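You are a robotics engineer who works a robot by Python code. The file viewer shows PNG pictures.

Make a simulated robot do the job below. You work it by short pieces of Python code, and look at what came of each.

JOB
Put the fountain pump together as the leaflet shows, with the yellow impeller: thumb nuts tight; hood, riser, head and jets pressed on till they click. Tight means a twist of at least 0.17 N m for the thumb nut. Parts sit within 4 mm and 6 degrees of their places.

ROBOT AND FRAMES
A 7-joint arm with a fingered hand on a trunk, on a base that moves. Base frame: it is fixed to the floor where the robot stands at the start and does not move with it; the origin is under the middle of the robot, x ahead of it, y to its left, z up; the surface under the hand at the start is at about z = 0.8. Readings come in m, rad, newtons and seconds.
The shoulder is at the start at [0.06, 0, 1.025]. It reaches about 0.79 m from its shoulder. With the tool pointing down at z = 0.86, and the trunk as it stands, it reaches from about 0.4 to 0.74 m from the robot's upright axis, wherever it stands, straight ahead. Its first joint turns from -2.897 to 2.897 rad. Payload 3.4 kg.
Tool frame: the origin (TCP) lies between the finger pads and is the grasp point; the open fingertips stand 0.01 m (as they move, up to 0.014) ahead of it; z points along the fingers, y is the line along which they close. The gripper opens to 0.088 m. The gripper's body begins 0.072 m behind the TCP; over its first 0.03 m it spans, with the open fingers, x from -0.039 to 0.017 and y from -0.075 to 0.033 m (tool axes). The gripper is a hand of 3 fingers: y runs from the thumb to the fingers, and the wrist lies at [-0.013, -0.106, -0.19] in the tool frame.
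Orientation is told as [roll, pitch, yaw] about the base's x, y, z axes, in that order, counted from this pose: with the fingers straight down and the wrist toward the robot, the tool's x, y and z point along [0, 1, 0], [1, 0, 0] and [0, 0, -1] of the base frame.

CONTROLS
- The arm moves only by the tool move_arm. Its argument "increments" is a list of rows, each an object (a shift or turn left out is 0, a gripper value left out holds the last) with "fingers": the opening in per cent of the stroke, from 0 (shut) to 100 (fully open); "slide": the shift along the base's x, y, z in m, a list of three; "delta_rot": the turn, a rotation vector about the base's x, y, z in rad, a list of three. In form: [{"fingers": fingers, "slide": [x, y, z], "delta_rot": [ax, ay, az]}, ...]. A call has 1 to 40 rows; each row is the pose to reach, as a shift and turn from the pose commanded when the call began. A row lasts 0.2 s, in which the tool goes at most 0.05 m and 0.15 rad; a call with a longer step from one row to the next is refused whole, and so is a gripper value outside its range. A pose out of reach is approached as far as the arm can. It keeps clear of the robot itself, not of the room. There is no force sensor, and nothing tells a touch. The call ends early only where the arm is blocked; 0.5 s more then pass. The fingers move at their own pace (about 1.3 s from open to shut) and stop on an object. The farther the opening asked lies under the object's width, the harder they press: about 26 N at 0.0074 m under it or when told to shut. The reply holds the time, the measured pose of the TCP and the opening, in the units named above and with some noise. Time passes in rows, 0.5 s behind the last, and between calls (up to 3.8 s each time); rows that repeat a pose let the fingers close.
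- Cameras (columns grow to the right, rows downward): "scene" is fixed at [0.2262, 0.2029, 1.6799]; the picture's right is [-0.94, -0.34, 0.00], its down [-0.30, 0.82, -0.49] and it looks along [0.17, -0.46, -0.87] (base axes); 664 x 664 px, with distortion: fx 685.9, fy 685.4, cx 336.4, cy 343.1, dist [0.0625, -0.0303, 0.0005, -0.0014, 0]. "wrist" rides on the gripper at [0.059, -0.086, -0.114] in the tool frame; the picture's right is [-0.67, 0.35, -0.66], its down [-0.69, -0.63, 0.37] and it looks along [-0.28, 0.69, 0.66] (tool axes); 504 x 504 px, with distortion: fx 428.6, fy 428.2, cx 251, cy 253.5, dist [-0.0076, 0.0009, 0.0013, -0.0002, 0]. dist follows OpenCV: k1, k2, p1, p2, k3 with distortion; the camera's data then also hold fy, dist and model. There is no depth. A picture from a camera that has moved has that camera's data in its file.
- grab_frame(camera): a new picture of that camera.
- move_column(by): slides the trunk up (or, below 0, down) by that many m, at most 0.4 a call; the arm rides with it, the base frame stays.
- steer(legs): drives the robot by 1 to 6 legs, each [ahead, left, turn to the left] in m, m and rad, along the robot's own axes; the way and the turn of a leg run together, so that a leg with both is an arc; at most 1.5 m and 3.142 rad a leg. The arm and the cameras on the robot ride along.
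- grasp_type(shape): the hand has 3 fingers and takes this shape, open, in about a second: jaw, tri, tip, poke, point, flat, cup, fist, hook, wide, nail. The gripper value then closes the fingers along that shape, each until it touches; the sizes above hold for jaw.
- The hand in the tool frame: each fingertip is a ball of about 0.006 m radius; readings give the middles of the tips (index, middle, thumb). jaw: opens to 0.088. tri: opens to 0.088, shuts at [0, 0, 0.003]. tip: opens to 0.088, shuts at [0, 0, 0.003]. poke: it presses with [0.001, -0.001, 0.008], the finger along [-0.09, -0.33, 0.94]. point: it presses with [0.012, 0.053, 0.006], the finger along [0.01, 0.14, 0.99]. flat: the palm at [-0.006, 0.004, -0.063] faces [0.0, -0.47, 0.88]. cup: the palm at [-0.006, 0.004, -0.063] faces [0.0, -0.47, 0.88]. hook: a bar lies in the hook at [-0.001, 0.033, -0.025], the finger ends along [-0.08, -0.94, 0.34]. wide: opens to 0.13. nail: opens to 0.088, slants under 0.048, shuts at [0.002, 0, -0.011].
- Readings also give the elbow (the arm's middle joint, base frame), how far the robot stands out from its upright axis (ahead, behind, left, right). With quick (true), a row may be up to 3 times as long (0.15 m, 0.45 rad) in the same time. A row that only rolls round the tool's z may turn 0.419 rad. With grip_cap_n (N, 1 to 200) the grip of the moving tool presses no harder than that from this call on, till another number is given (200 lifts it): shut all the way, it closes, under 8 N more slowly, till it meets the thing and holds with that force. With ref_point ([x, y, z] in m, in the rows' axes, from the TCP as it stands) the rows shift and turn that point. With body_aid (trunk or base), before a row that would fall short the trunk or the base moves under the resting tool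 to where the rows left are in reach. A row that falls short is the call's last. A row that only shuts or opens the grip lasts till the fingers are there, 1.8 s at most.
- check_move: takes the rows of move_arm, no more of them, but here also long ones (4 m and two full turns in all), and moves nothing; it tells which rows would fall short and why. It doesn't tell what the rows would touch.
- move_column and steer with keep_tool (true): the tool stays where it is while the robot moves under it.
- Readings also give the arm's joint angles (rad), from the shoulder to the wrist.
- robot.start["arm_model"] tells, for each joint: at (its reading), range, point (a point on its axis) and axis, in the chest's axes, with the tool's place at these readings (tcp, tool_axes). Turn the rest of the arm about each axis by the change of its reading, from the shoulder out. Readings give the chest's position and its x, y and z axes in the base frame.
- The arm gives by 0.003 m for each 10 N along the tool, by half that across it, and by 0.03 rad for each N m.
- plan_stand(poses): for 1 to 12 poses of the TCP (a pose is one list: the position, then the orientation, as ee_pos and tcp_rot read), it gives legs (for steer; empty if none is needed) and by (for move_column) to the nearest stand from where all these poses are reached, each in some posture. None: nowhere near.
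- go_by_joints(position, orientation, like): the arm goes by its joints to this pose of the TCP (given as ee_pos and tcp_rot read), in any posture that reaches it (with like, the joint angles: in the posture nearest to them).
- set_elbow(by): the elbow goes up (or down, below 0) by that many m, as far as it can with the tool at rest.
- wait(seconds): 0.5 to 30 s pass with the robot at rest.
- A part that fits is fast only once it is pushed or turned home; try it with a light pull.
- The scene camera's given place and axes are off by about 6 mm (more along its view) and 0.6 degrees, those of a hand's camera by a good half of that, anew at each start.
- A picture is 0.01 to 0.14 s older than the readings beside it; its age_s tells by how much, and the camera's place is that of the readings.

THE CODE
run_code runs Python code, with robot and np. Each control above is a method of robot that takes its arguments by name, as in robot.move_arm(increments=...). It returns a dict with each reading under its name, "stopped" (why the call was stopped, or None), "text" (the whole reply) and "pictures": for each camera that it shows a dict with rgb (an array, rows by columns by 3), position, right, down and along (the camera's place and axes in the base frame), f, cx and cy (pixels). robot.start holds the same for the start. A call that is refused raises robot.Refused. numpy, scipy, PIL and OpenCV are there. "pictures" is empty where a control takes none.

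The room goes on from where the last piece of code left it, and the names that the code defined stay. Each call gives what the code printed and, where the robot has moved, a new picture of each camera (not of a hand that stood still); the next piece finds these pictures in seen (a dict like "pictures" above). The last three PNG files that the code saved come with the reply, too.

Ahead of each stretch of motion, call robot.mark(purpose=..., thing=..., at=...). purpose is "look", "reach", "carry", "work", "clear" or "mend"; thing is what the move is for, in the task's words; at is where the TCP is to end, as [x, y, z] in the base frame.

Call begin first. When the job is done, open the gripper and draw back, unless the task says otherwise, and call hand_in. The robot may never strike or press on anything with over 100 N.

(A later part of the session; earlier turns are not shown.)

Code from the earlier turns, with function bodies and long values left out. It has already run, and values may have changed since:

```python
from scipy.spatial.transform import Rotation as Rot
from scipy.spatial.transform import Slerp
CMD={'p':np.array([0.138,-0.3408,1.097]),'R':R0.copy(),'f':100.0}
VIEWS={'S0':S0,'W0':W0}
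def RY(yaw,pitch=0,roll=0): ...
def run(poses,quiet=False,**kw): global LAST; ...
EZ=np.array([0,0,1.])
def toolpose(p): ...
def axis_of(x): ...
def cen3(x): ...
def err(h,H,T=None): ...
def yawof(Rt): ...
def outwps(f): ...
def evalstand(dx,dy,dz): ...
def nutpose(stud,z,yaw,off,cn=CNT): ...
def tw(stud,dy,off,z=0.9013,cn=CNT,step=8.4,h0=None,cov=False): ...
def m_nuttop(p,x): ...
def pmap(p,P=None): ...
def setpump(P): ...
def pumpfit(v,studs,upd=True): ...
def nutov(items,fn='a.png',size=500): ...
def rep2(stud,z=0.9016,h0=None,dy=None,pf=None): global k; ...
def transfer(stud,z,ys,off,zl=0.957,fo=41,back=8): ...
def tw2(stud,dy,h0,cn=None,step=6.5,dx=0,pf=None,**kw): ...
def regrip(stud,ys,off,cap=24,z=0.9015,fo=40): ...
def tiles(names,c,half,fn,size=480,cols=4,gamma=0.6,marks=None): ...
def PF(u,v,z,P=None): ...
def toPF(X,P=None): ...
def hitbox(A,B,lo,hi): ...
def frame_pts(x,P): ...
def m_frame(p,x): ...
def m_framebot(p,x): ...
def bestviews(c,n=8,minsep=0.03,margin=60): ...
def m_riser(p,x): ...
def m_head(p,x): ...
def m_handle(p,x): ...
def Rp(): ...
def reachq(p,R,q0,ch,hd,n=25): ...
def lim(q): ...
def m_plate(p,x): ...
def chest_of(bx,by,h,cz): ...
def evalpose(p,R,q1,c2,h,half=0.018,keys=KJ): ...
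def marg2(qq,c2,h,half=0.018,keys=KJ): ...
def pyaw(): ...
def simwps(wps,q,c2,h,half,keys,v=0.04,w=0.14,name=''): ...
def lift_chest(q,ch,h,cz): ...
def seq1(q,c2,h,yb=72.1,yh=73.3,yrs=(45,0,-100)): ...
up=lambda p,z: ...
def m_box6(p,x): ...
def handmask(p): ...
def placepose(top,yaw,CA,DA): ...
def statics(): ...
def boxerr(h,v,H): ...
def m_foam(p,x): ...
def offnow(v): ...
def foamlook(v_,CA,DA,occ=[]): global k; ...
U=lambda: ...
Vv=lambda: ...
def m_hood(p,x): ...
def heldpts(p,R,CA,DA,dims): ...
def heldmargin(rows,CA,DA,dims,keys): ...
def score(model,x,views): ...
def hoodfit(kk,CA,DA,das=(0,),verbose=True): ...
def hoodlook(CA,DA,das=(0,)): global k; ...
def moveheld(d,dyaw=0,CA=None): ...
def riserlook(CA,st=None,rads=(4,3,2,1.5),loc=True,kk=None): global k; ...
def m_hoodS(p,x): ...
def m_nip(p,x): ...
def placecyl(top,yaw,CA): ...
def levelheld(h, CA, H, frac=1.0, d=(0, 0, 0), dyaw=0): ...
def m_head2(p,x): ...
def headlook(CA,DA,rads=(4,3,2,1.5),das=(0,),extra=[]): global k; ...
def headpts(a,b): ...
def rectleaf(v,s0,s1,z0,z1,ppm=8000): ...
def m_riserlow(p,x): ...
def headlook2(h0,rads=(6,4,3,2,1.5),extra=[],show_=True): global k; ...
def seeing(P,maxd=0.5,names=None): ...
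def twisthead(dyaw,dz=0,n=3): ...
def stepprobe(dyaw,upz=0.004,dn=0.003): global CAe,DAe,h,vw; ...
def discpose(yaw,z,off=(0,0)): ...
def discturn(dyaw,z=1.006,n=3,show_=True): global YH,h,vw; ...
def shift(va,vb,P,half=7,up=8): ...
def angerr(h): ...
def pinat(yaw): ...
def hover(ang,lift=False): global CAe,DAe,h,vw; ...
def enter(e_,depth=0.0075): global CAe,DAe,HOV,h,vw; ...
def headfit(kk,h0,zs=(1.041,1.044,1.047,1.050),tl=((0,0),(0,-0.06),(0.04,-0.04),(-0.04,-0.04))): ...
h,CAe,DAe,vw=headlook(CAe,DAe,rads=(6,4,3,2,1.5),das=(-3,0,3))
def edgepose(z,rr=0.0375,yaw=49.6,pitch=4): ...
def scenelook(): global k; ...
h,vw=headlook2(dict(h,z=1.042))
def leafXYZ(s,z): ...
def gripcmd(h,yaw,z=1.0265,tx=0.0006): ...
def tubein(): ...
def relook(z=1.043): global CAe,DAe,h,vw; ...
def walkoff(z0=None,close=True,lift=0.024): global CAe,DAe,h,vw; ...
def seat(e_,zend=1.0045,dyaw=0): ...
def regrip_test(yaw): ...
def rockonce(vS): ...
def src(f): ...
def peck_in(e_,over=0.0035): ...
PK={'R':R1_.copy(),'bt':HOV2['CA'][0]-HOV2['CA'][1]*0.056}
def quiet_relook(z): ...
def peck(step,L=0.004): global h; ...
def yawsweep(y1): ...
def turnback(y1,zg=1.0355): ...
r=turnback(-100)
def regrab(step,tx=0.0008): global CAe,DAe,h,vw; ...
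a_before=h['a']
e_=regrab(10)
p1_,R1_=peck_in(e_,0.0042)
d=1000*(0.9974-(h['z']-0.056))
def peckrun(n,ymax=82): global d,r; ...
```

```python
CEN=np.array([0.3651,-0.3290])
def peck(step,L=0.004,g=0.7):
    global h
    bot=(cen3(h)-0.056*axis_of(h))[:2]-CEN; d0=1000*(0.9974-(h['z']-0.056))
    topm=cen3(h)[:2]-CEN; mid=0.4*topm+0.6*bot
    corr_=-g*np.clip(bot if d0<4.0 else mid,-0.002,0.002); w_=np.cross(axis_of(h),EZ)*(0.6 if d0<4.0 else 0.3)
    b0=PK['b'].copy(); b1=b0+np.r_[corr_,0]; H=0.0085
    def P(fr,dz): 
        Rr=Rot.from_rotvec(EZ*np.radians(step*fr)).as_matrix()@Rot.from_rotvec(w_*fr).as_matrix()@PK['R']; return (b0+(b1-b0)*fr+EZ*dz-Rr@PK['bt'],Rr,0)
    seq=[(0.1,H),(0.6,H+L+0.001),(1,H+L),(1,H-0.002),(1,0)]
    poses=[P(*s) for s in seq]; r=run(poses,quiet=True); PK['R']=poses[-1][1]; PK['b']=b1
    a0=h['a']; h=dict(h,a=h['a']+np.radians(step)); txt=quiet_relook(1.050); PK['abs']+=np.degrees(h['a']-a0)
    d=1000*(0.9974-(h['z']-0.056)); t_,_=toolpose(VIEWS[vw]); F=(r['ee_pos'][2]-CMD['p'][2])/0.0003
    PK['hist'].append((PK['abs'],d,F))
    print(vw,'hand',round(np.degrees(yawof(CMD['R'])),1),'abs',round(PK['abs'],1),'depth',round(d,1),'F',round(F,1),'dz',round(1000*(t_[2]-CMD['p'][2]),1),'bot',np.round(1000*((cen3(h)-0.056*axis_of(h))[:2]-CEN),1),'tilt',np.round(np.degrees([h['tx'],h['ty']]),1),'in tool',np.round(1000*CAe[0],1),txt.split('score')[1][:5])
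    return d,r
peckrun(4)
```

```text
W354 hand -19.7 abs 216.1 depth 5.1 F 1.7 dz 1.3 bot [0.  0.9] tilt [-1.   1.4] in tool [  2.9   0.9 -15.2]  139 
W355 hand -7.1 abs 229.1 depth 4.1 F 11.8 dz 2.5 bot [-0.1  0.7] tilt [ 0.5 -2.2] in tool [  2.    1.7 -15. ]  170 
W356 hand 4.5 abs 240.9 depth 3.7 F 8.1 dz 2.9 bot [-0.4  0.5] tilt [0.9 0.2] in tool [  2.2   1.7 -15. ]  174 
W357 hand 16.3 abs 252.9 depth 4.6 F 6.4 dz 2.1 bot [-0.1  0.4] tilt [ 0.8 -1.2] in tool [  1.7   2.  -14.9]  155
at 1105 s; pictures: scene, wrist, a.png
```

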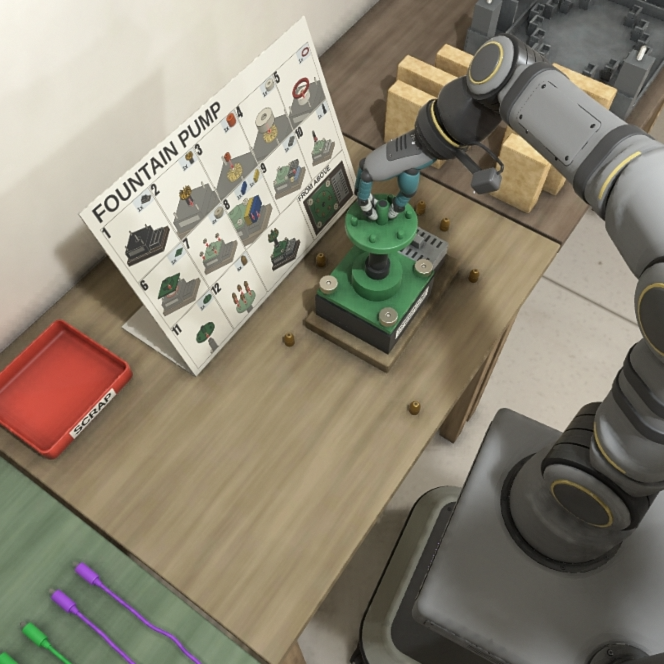

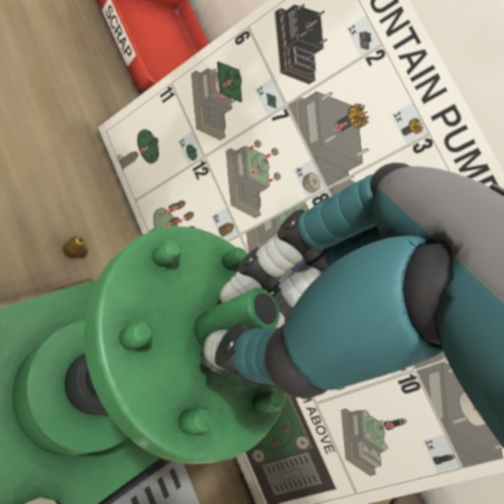

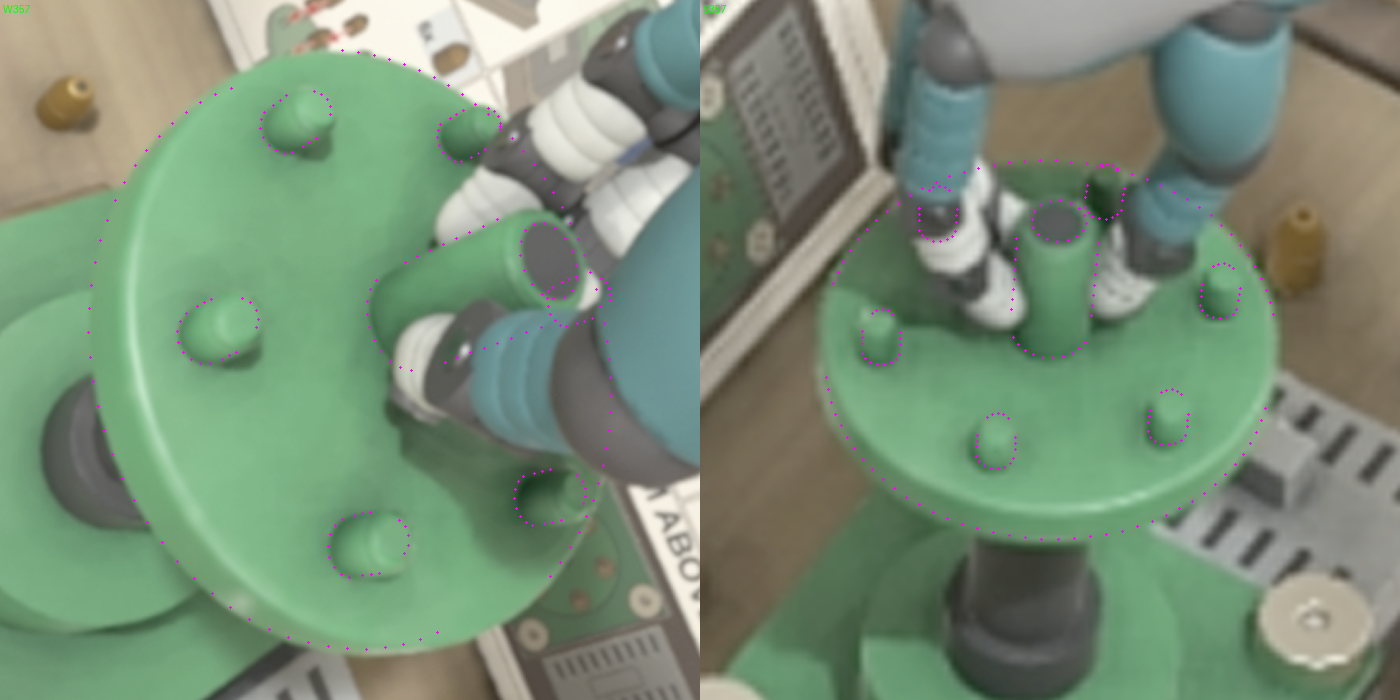

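```python
peckrun(5)
```

```text
W358 hand 28.1 abs 264.6 depth 4.4 F 7.1 dz 2.3 bot [-0.1  0.1] tilt [-1.2 -1.1] in tool [  1.9   1.5 -14.9]  147 
W359 hand 40.2 abs 276.8 depth 4.4 F 7.7 dz 2.4 bot [-0.  -0.1] tilt [0.2 1.4] in tool [  2.2   2.1 -14.8]  159 
W360 hand 52.0 abs 288.5 depth 5.0 F 7.1 dz 1.9 bot [0.1 0. ] tilt [-0.8 -0.6] in tool [  2.1   1.7 -14.7]  169 
W361 hand 64.2 abs 300.4 depth 0.5 F 17.7 dz 5.7 bot [-1.   1.1] tilt [-4.   1.8] in tool [  4.    2.3 -15.4]  139 
stop 0.49853880406869333 [2.5 2.2]
at 1111 s; pictures: scene, wrist, a.png
```

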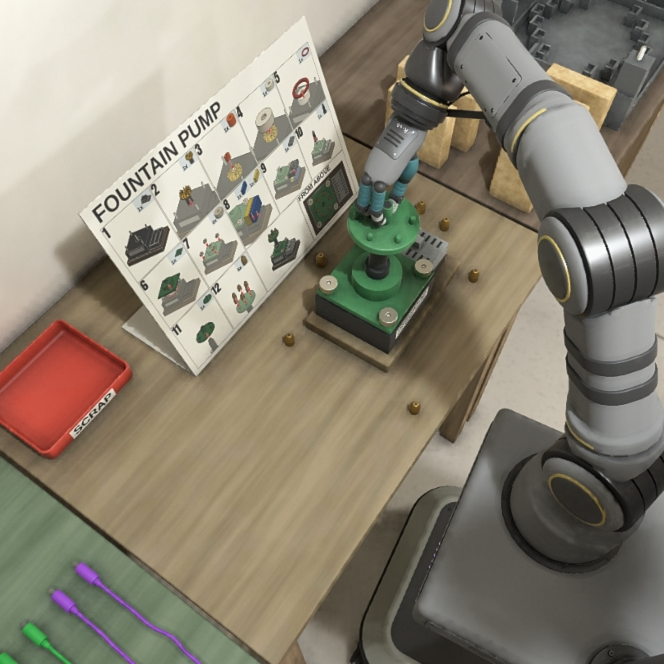

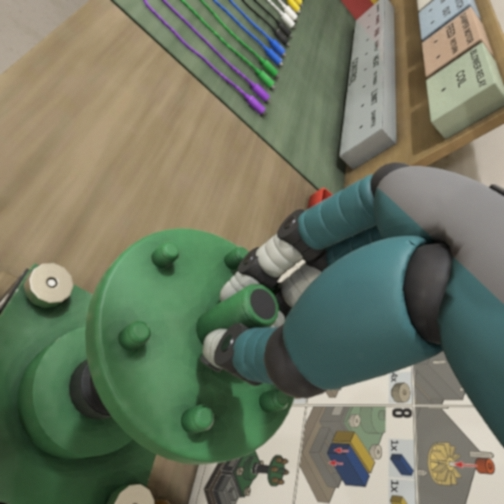

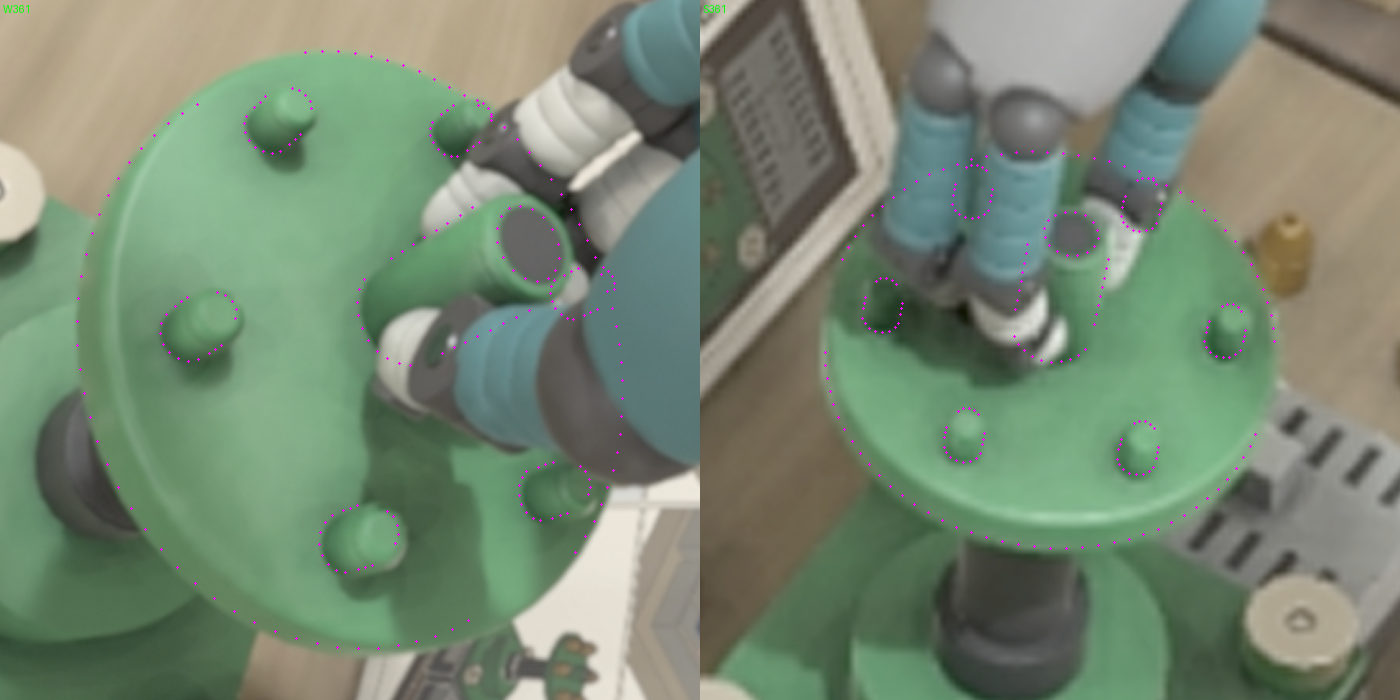

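```python
def lift_look(step=0,dz=0.0115):
    global h,CAe,DAe,vw
    Rr=Rot.from_rotvec(EZ*np.radians(step)).as_matrix()@PK['R']; b=PK['b']
    r=run([(b+EZ*0.008-PK['R']@PK['bt'],PK['R'],0),(b+EZ*dz-Rr@PK['bt'],Rr,0),(b+EZ*dz-Rr@PK['bt'],Rr,0)],quiet=True)
    a0=h['a']; h,CAe,DAe,vw=headlook(CAe,DAe,rads=(9,6,4,3,2,1.5),das=(-4,0,4)); PK['abs']+=np.degrees(h['a']-a0); return err(h,0.056,np.r_[CEN,0.9974])
def peck_here(e_):
    global d,p1_,R1_
    PK['bt']=CAe[0]-CAe[1]*0.056; p1_,R1_=peck_in(e_,0.004); PK['R']=R1_.copy(); PK['b']=CMD['p']+CMD['R']@PK['bt']
    quiet_relook(1.0485); d=1000*(0.9974-(h['z']-0.056)); print('abs',round(PK['abs'],1),'depth',round(d,1),'bot',np.round(1000*((cen3(h)-0.056*axis_of(h))[:2]-CEN),1),'tilt',np.round(np.degrees([h['tx'],h['ty']]),1),tubein())
e_=lift_look(0)
if np.linalg.norm(e_[:2])<0.004 and e_[2]>0.001: peck_here(e_)
```

```text
W362 leaf 17 edges 58 med 0.27 corr [-0.1  0.5  0.8 -0.2  0.6 -0.1] sd [0.26 0.19 0.13] tool [ 0.3649 -0.3312  1.0428] tool-cmd mm [-1.5  0.4 -0.5] deg [ 0.28  0.45 -0.01]
score 131 in tool [  2.5   1.6 -14.8] [ 0.024  0.002 -1.   ] da 254.33 angle err 1.04 tips [[6.4, 13.2, 3.5], [-9.5, 6.4, 4.0], [0.8, -9.0, 1.9]]
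top err mm [-1.66  0.23] z 1.0576 | bottom err mm [-0.8  -0.11] z 1.0016 tilt deg [-0.9  0.4]
peck F 5.1 [[0.0064, 0.0132, 0.0035], [-0.0095, 0.0064, 0.004], [0.0008, -0.009, 0.0019]]
abs 301.2 depth 6.8 bot [ 0.2 -0.2] tilt [0.3 0.2] [1.9 2. ]
at 1113 s; pictures: scene, wrist, a.png
```

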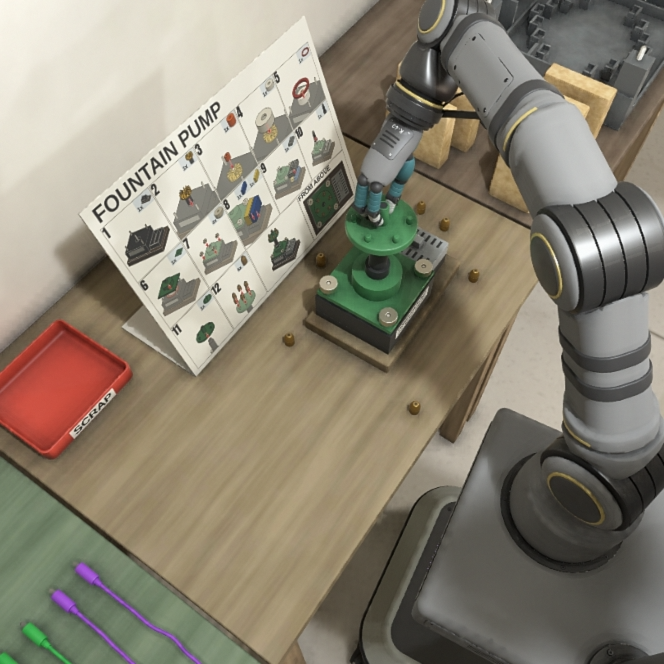

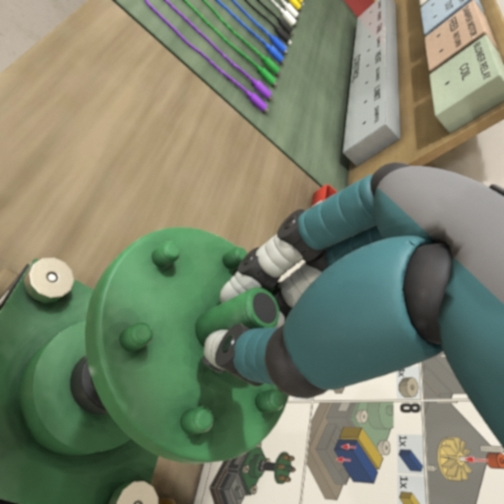

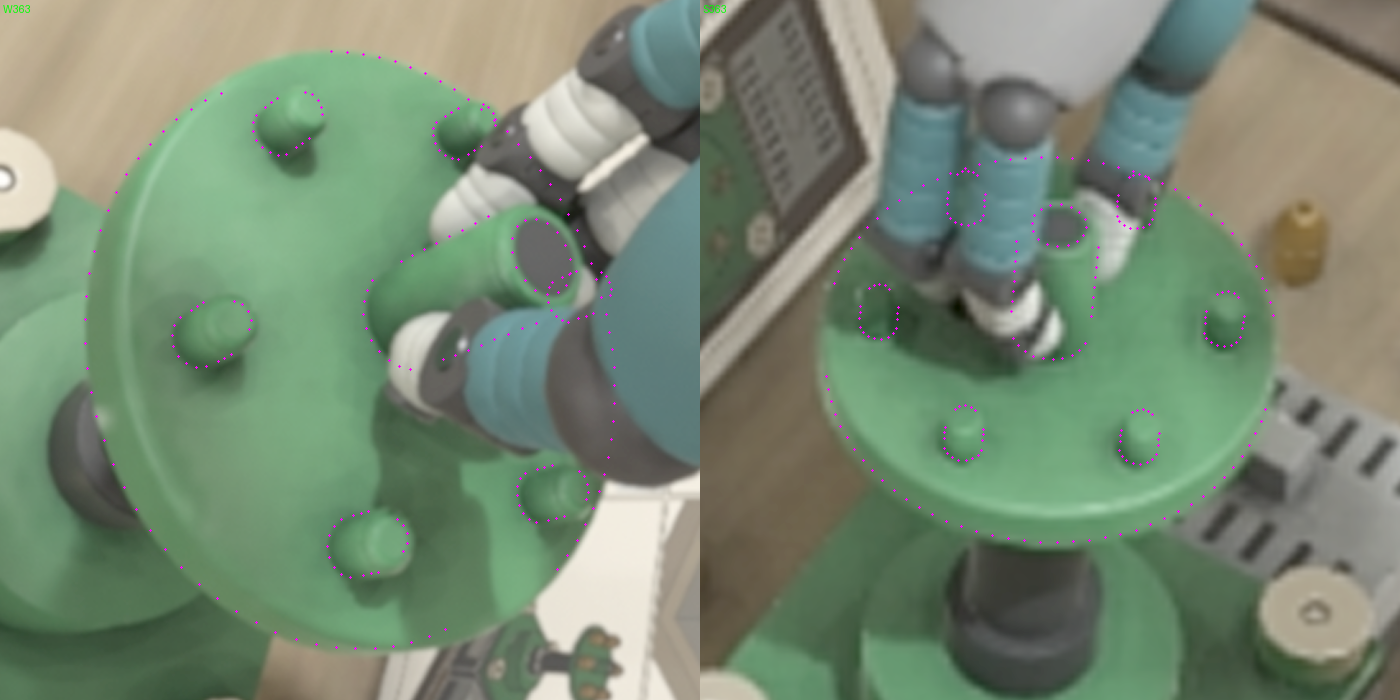

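```python
robot.mark(purpose='work',thing='head (press home)',at=[0.365,-0.329,1.025])
t_,_=toolpose(VIEWS[vw]); print('before tool-cmd',np.round(1000*(t_-CMD['p']),1))
pc,Rc=CMD['p'].copy(),CMD['R']
r=run([(pc-EZ*0.0015,Rc,0),(pc-EZ*0.003,Rc,0)],quiet=True); print('F',round((r['ee_pos'][2]-CMD['p'][2])/0.0003,1))
relook(1.045); print('depth',round(1000*(0.9974-(h['z']-0.056)),1))
```

```text
before tool-cmd [-1.5  0.   1.2]
F 6.8
W364 leaf 18 edges 44 med 0.4 corr [ 0.2  0.2  0.2 -0.3  0.2  0.3] sd [0.26 0.21 0.14] tool [ 0.3662 -0.3308  1.0302] tool-cmd mm [-1.7  1.1  2.5] deg [ 0.21  0.   -0.05]
score 147 in tool [  2.7   2.4 -15.7] angle err 0.91
top err mm [-1.03  1.66] z 1.046 | bottom err mm [-0.74 -0.06] z 0.99 tilt deg [-0.3  1.8]
tube in tool [2.  1.8]
depth 7.4
at 1114 s; pictures: scene, wrist, a.png
```

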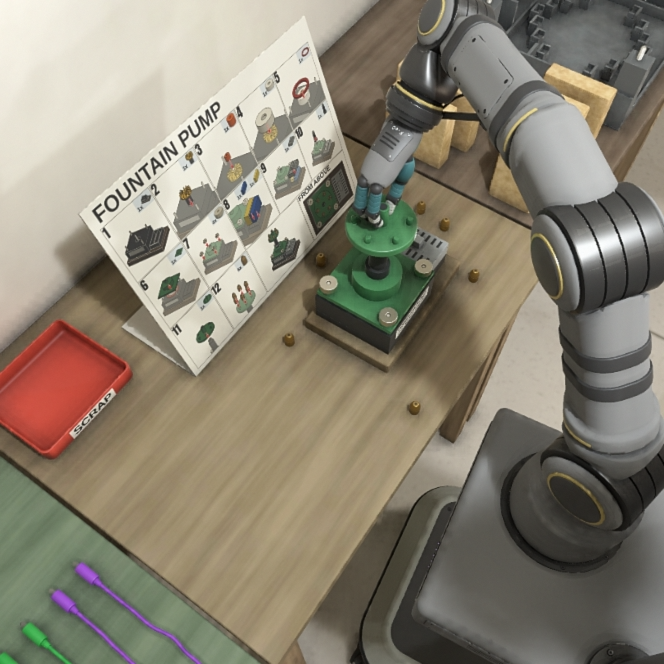

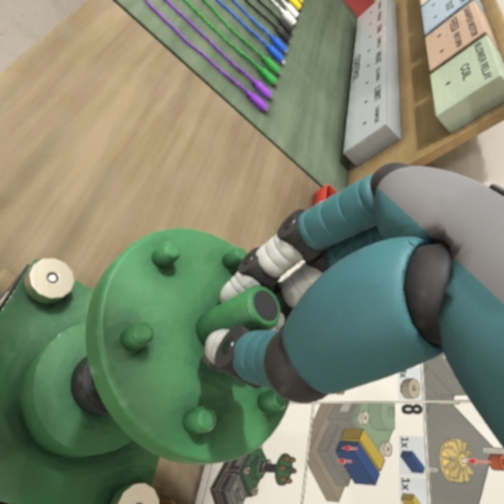

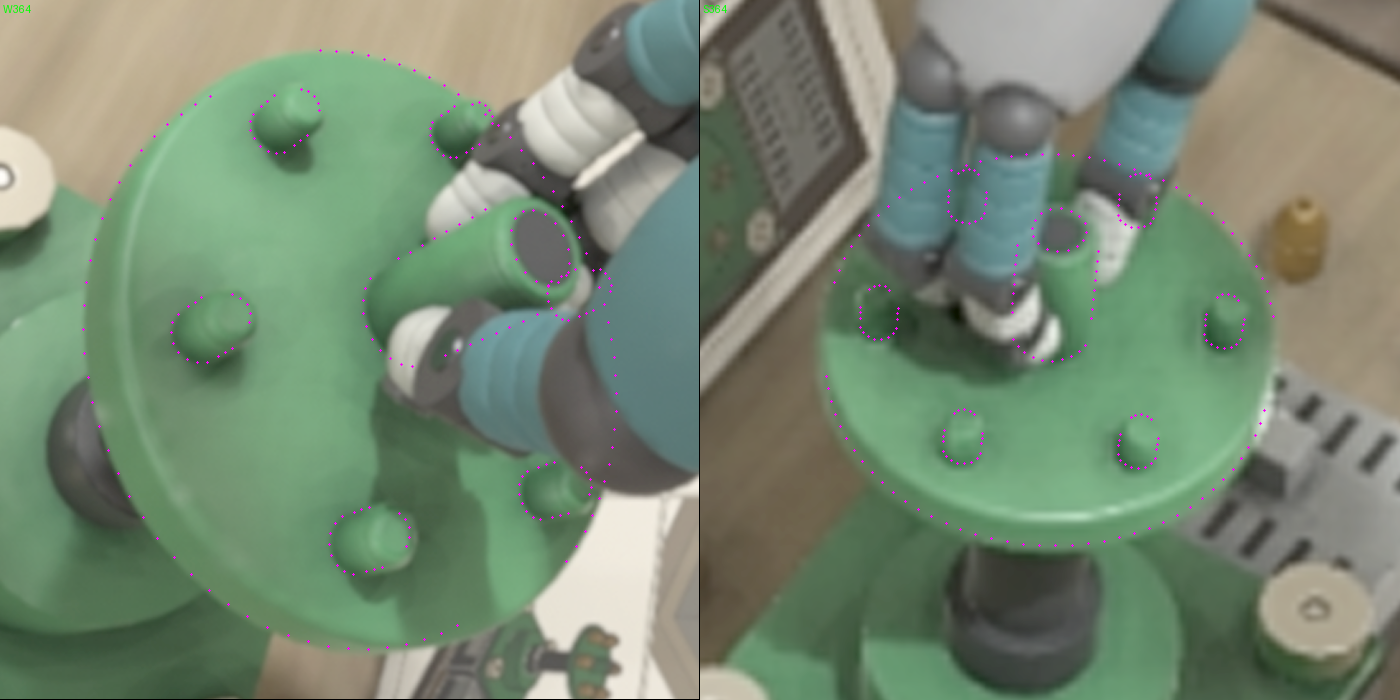

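```python
def seat_from_here(zend=1.0045,dxy=(0,0)):
    yaw=np.degrees(yawof(CMD['R'])); pc,Rc=CMD['p'].copy(),CMD['R']; t_,_=toolpose(VIEWS[vw]); off=(t_-pc)*[1,1,0]
    Rl=RY(yaw,0.4,0.4); ti=tubein()/1000
    pe=np.r_[CEN+np.array(dxy),0]-Rl@np.array([np.clip(ti[0],-0.003,0.002),ti[1]*0.5,0])-(0.5*off+0.5*np.array([-0.0020,0.0019,0])); sl=Slerp([0,1],Rot.from_matrix([Rc,Rl]))
    n=int(np.ceil((pc[2]-zend)/0.0035)); zs=list(np.linspace(pc[2],zend,n+1)[1:])+[zend]; poses=[]
    for i,z in enumerate(zs):
        f_=min(1,(i+1)/2); poses.append((np.r_[(pc*(1-f_)+pe*f_)[:2],z],sl(min(1,(i+1)/4)).as_matrix(),0))
    print(np.round(pc,4),np.round(pe,4))
    r=run(poses,quiet=True); print('press F',round((r['ee_pos'][2]-CMD['p'][2])/0.0003,1), r['fingertips']); relook(1.042)
seat_from_here(); print('depth',round(1000*(0.9974-(h['z']-0.056)),1))
```

```text
[ 0.3678 -0.3318  1.0277] [ 0.3683 -0.3322 -0.    ]
press F 49.3 [[0.0064, 0.0132, 0.0035], [-0.0102, 0.0053, 0.0019], [-0.0002, -0.0092, 0.0018]]
W365 leaf 16 edges 52 med 0.48 corr [-0.1  0.2  0.7 -0.3  0.8 -0.4] sd [0.25 0.2  0.14] tool [ 0.3662 -0.3313  1.0191] tool-cmd mm [-2.1  0.9 14.6] deg [-0.09 -0.18 -0.11]
score 165 in tool [  1.8   1.6 -20.6] angle err 0.53
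top err mm [-0.56  0.41] z 1.0397 | bottom err mm [-0.63  0.5 ] z 0.9837 tilt deg [ 0.1 -0.1]
tube in tool [1.8 1.8]
depth 13.7
at 1116 s; pictures: scene, wrist, a.png
```

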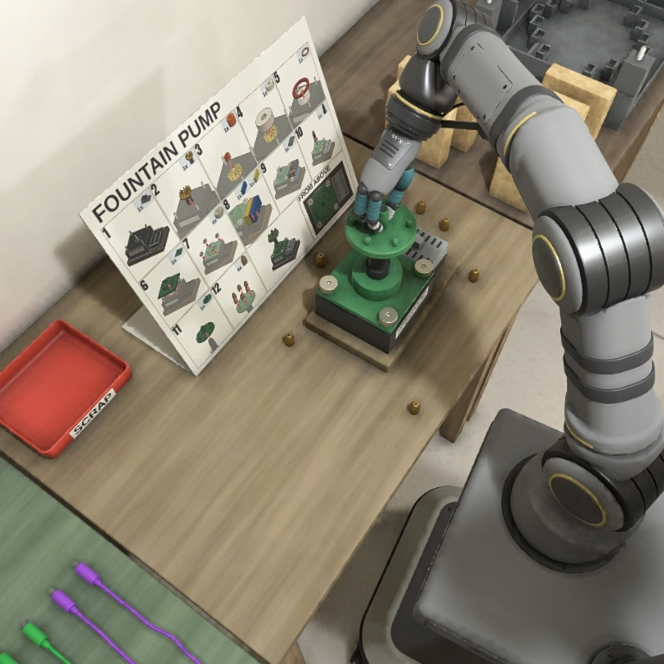

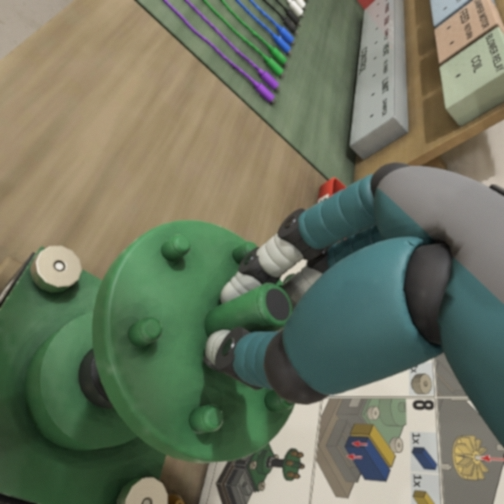

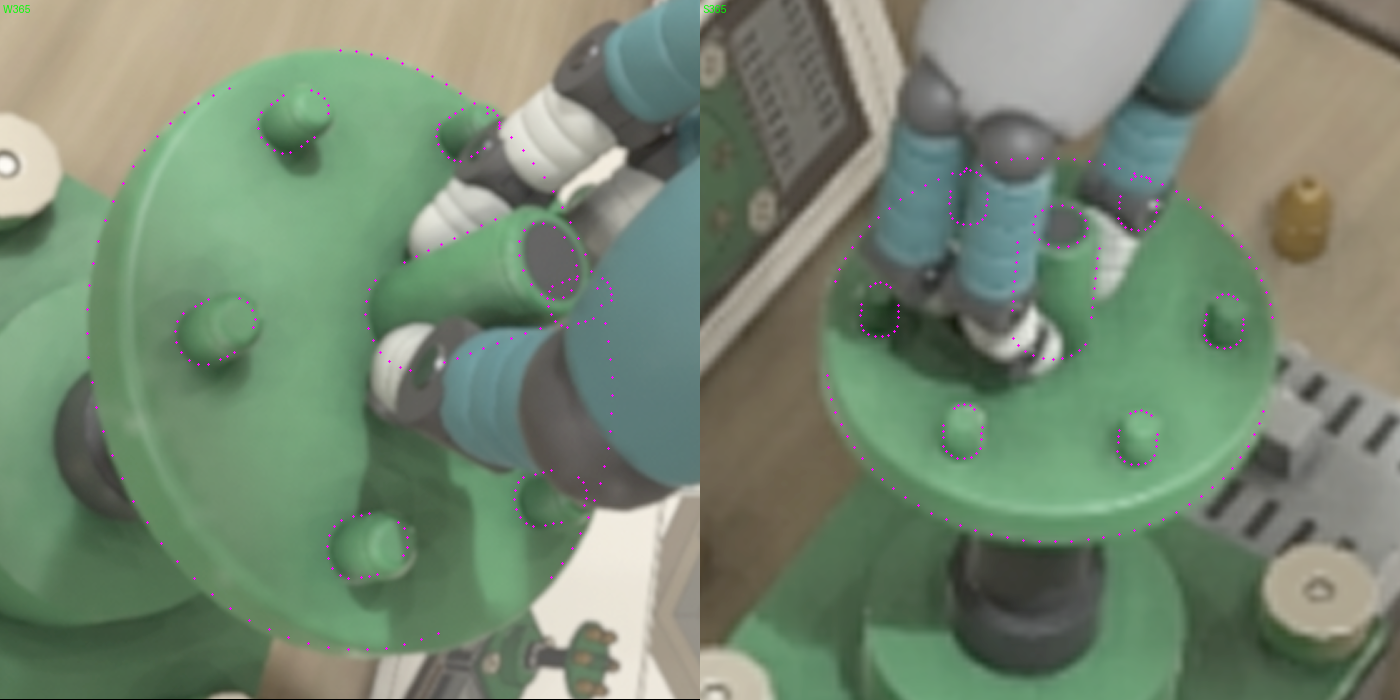

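```python
robot.mark(purpose='work',thing='head (light pull check)',at=[0.365,-0.329,1.029])
vS0='S'+vw[1:]
s_=regrip_test(45); print(s_)
if s_<0.9: s_=rockonce(vS0); print(s_)
```

```text
pull F -11.0 [[0.0046, 0.013, 0.004], [-0.0106, 0.0073, 0.0038], [-0.0002, -0.0092, 0.0018]]
W366 leaf 15 edges 42 med 0.32 corr [ 0.1  0.2  0.3 -1.7  0.7  0.9] sd [0.24 0.19 0.13] tool [ 0.3654 -0.3318  1.0259] tool-cmd mm [ 0.7  1.4 -3.2] deg [0.25 0.14 0.28]
score 150 in tool [  1.9   1.5 -14.4] angle err 0.67
top err mm [-0.88 -0.08] z 1.0403 | bottom err mm [-1.05  0.19] z 0.9843 tilt deg [ 0.2 -0.3]
tube in tool [1.9 1.5]
tube top shift (array([-0.06, -0.56]), 0.639) tilt [ 0.2 -0.3]
0.563205113613149
pull F -3.3 [[0.0063, 0.014, 0.004], [-0.0089, 0.0061, 0.0037], [-0.0002, -0.0092, 0.0018]]
W367 leaf 16 edges 46 med 0.34 corr [ 0.1  0.8  2.2 -0.5  1.2 -0.4] sd [0.24 0.18 0.13] tool [ 0.3652 -0.3325  1.0266] tool-cmd mm [ 0.6  1.4 -3. ] deg [0.27 0.01 0.34]
score 164 in tool [  2.4   1.1 -14. ] angle err 0.83
top err mm [-1.71 -0.8 ] z 1.0407 | bottom err mm [-1.08  0.14] z 0.9847 tilt deg [-0.6 -1. ]
tube in tool [2.4 1.4]
tube top shift (array([ 0.62, -1.31]), 0.615)
1.449310180741169
at 1120 s; pictures: scene, wrist, a.png
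```

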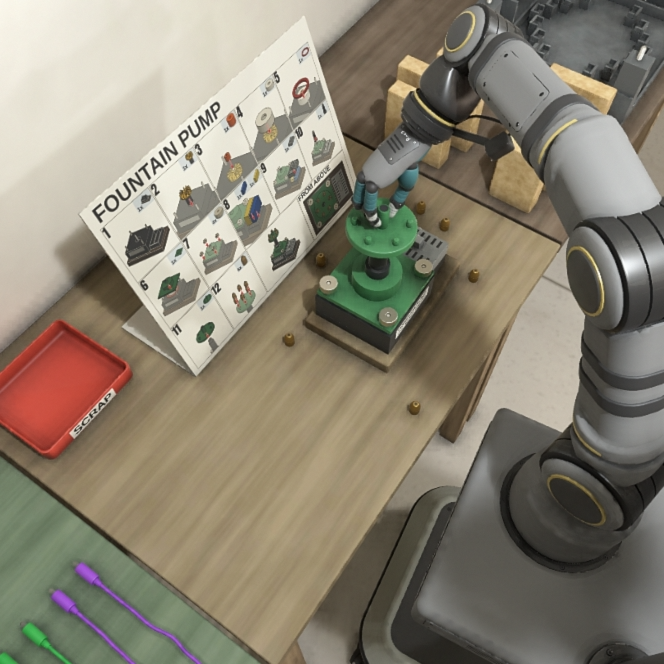

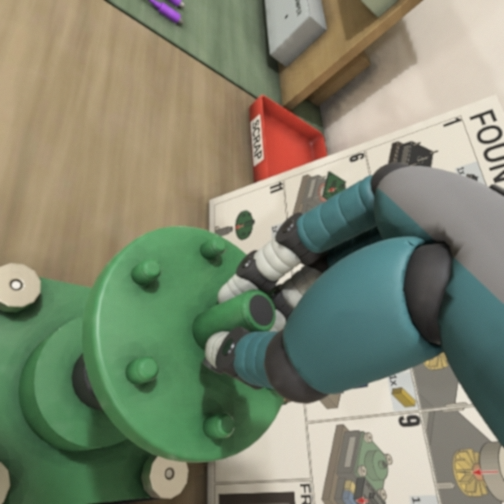

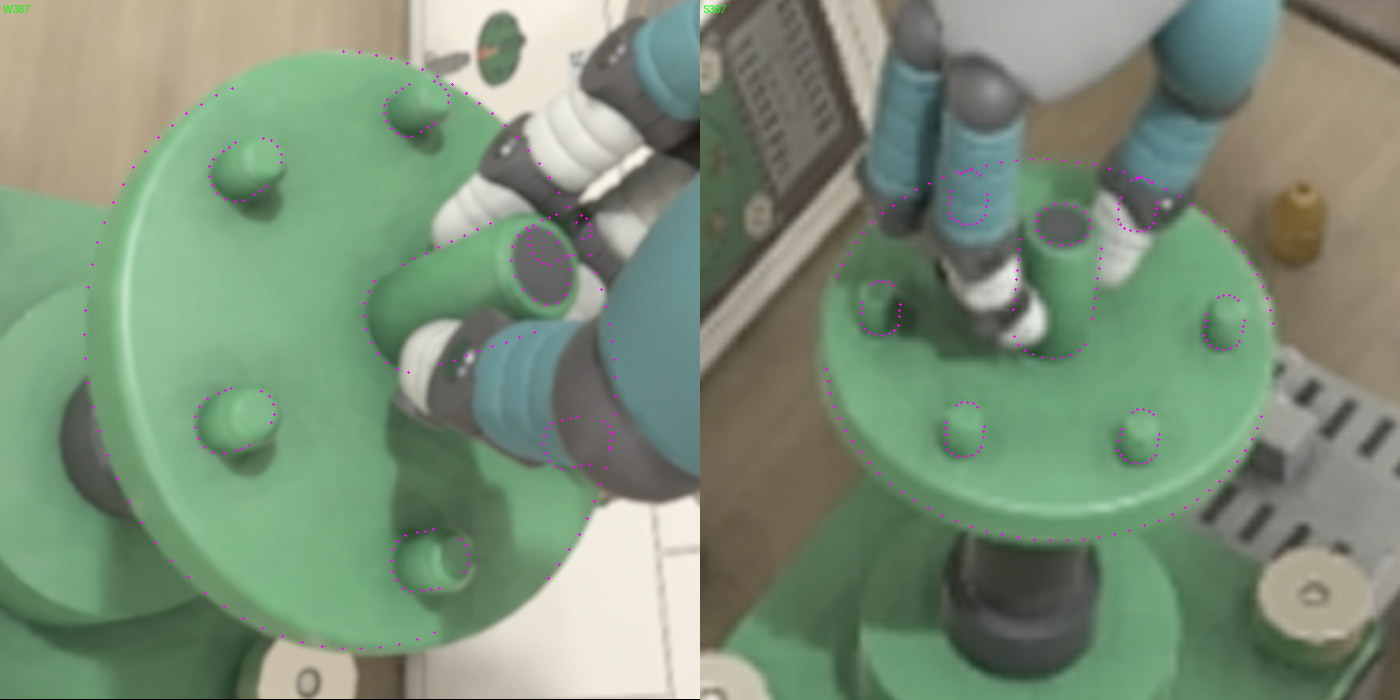

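```python
robot.mark(purpose='mend',thing='head (lift clear to press it home again)',at=[0.365,-0.329,1.058])
pc,Rc=CMD['p'].copy(),CMD['R']; y0=np.degrees(yawof(Rc)); pg,Rg=gripcmd(h,5,1.0262,0.0008)
poses=[(np.r_[(pc[:2]+pg[:2])/2,1.0275],Rc,0),(np.r_[pg[:2],1.0265],Rc,26)]+[(pg,RY(y),26) for y in np.linspace(y0,5,6)[1:]]
r=run(poses,quiet=True); relook(1.0407)
```

```text
W368 leaf 90 edges 143 med 0.41 corr [ 0.6  0.3  0.  -2.7  4.7 -1.4] sd [0.17 0.19 0.08] tool [ 0.3644 -0.3308  1.0254] tool-cmd mm [-1.3  1.  -0.8] deg [0.26 0.08 0.21]
score 186 in tool [  1.5  -0.5 -15.6] angle err 0.74
top err mm [-2.21 -0.06] z 1.0411 | bottom err mm [-1.08  1.03] z 0.9851 tilt deg [-1.2 -1.1]
tube in tool [ 1.8 -0.1]
at 1122 s; pictures: scene, wrist, a.png
```

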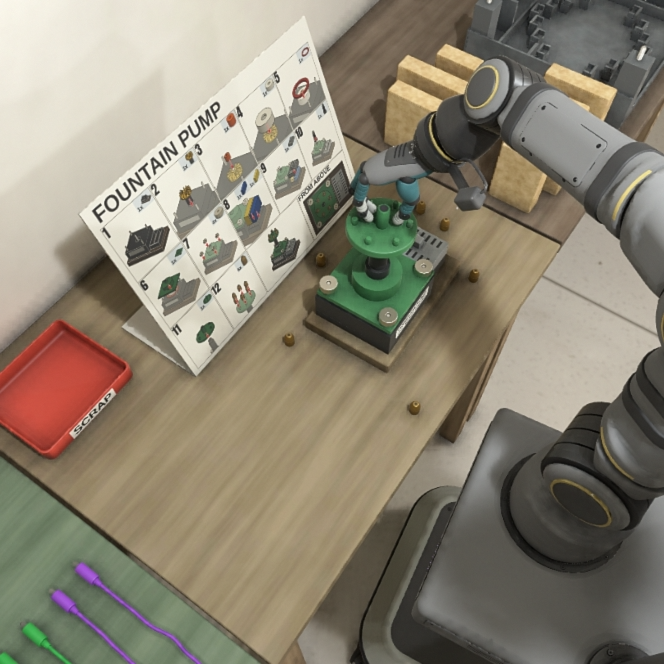

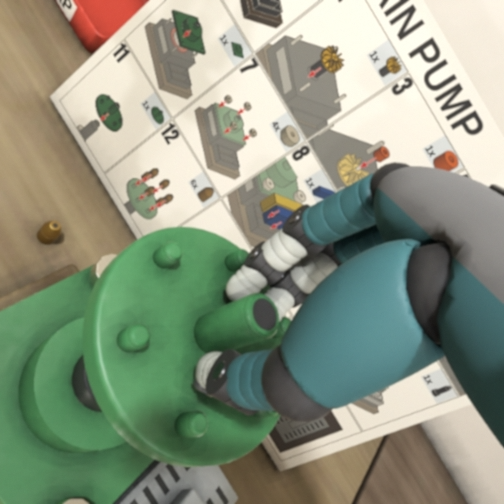

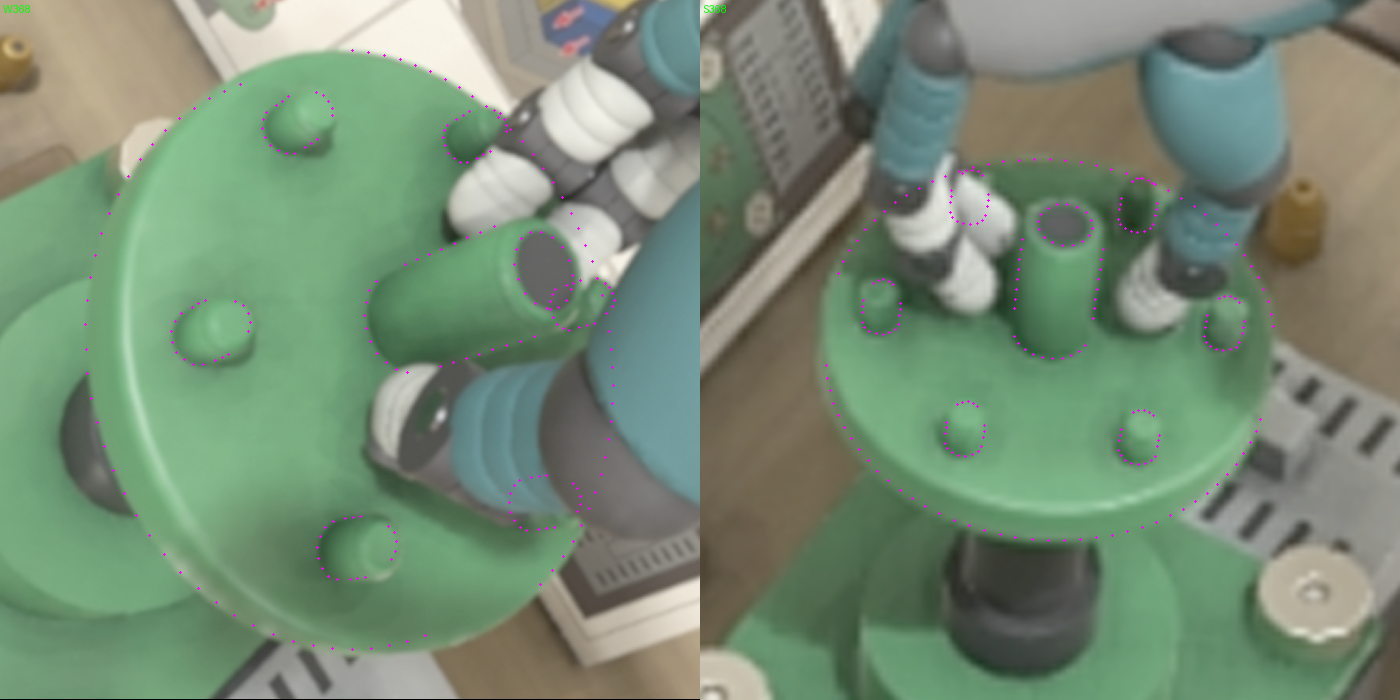

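```python
a_before=h['a']; ok=walkoff(close=True,lift=0.02); PK['abs']=300.7+np.degrees(h['a']-a_before); print(ok, CMD['p'], tubein(), PK['abs'])
```

```text
walk F -16.2 [[0.0061, 0.013, 0.0044], [-0.0089, 0.0026, 0.0026], [0.0013, -0.01, 0.0016]]
W369 leaf 90 edges 140 med 0.41 corr [0.6 0.5 0.4 0.4 0.2 1. ] sd [0.17 0.18 0.07] tool [ 0.3651 -0.3317  1.0328] tool-cmd mm [-0.6  0.  -5.1] deg [0.4  0.13 0.04]
score 167 in tool [  3.1   1.1 -12. ] angle err 1.57
top err mm [-0.1   0.72] z 1.0448 | bottom err mm [-1.41  0.61] z 0.9888 tilt deg [1.3 0.1]
tube in tool [3.  0.8]
False [ 0.3657 -0.3317  1.0379] [3.  0.8] 301.5387151869081
at 1127 s; pictures: scene, wrist, a.png
```

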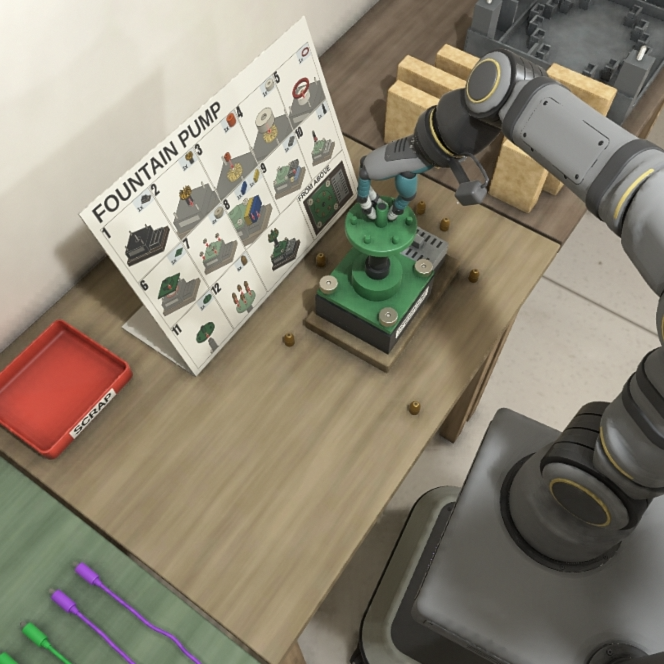

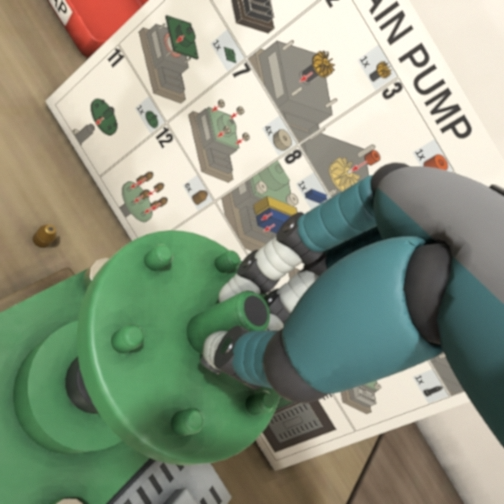

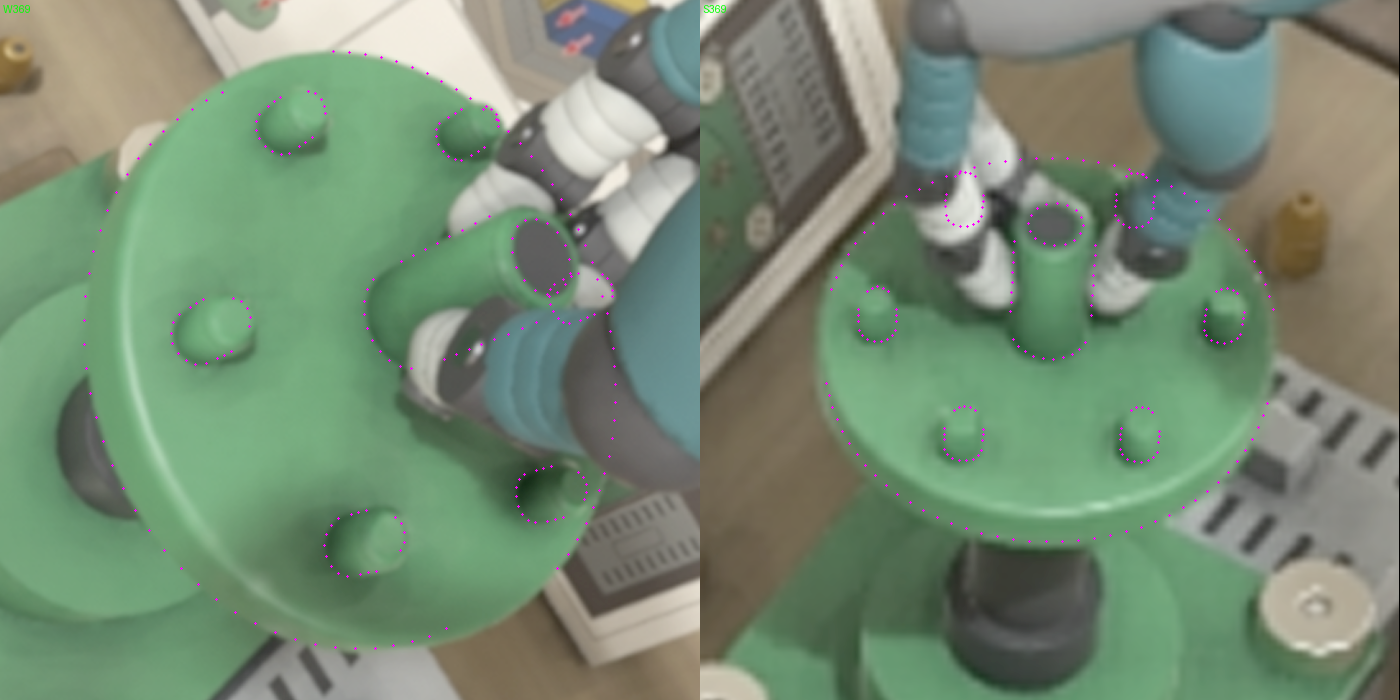

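```python
pc,Rc=CMD['p'].copy(),CMD['R']; pg,Rg=gripcmd(h,5,h['z']-0.0148,-0.0003)
r=run([(np.r_[pc[:2],1.0335],Rc,0),(np.r_[pc[:2],1.0325],Rc,24),(pg,Rg,24),(pg,Rg,24)],quiet=True); relook(1.0448)
a_before=h['a']; ok=walkoff(close=True,lift=0.02); PK['abs']+=np.degrees(h['a']-a_before); print(ok, CMD['p'], tubein(), PK['abs'])
```

```text
W370 leaf 90 edges 135 med 0.4 corr [ 0.2 -0.7 -0.  -1.6  0.2  1. ] sd [0.16 0.18 0.07] tool [ 0.3658 -0.3285  1.0293] tool-cmd mm [-0.9  1.  -0.7] deg [0.37 0.1  0.08]
score 152 in tool [  1.9   1.3 -14.8] angle err 1.92
top err mm [0.94 2.69] z 1.0441 | bottom err mm [-0.93  0.79] z 0.9882 tilt deg [1.9 1.9]
tube in tool [1.2 0.7]
walk F -4.6 [[0.0068, 0.0113, 0.0027], [-0.0086, 0.0085, 0.0029], [-0.0001, -0.0093, 0.0032]]
W371 leaf 90 edges 154 med 0.4 corr [-0.1  0.3  1.  -0.3  1.1  1.2] sd [0.18 0.19 0.08] tool [ 0.3651 -0.3299  1.0582] tool-cmd mm [-1.4  0.9 -0.5] deg [0.4  0.12 0.05]
score 164 in tool [  1.3   2.  -14.8] [-0.009  0.042 -0.999] da 314.62 angle err 2.2 tips [[4.6, 13.1, 3.2], [-8.6, 8.5, 2.9], [-0.3, -10.1, 2.8]]
top err mm [2.03 0.13] z 1.073 | bottom err mm [-0.47  0.84] z 1.017 tilt deg [ 2.6 -0.7]
True [ 0.3665 -0.3308  1.0587] [1.4 1.3] 301.8221926445558
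at 1134 s; pictures: scene, wrist, a.png
```

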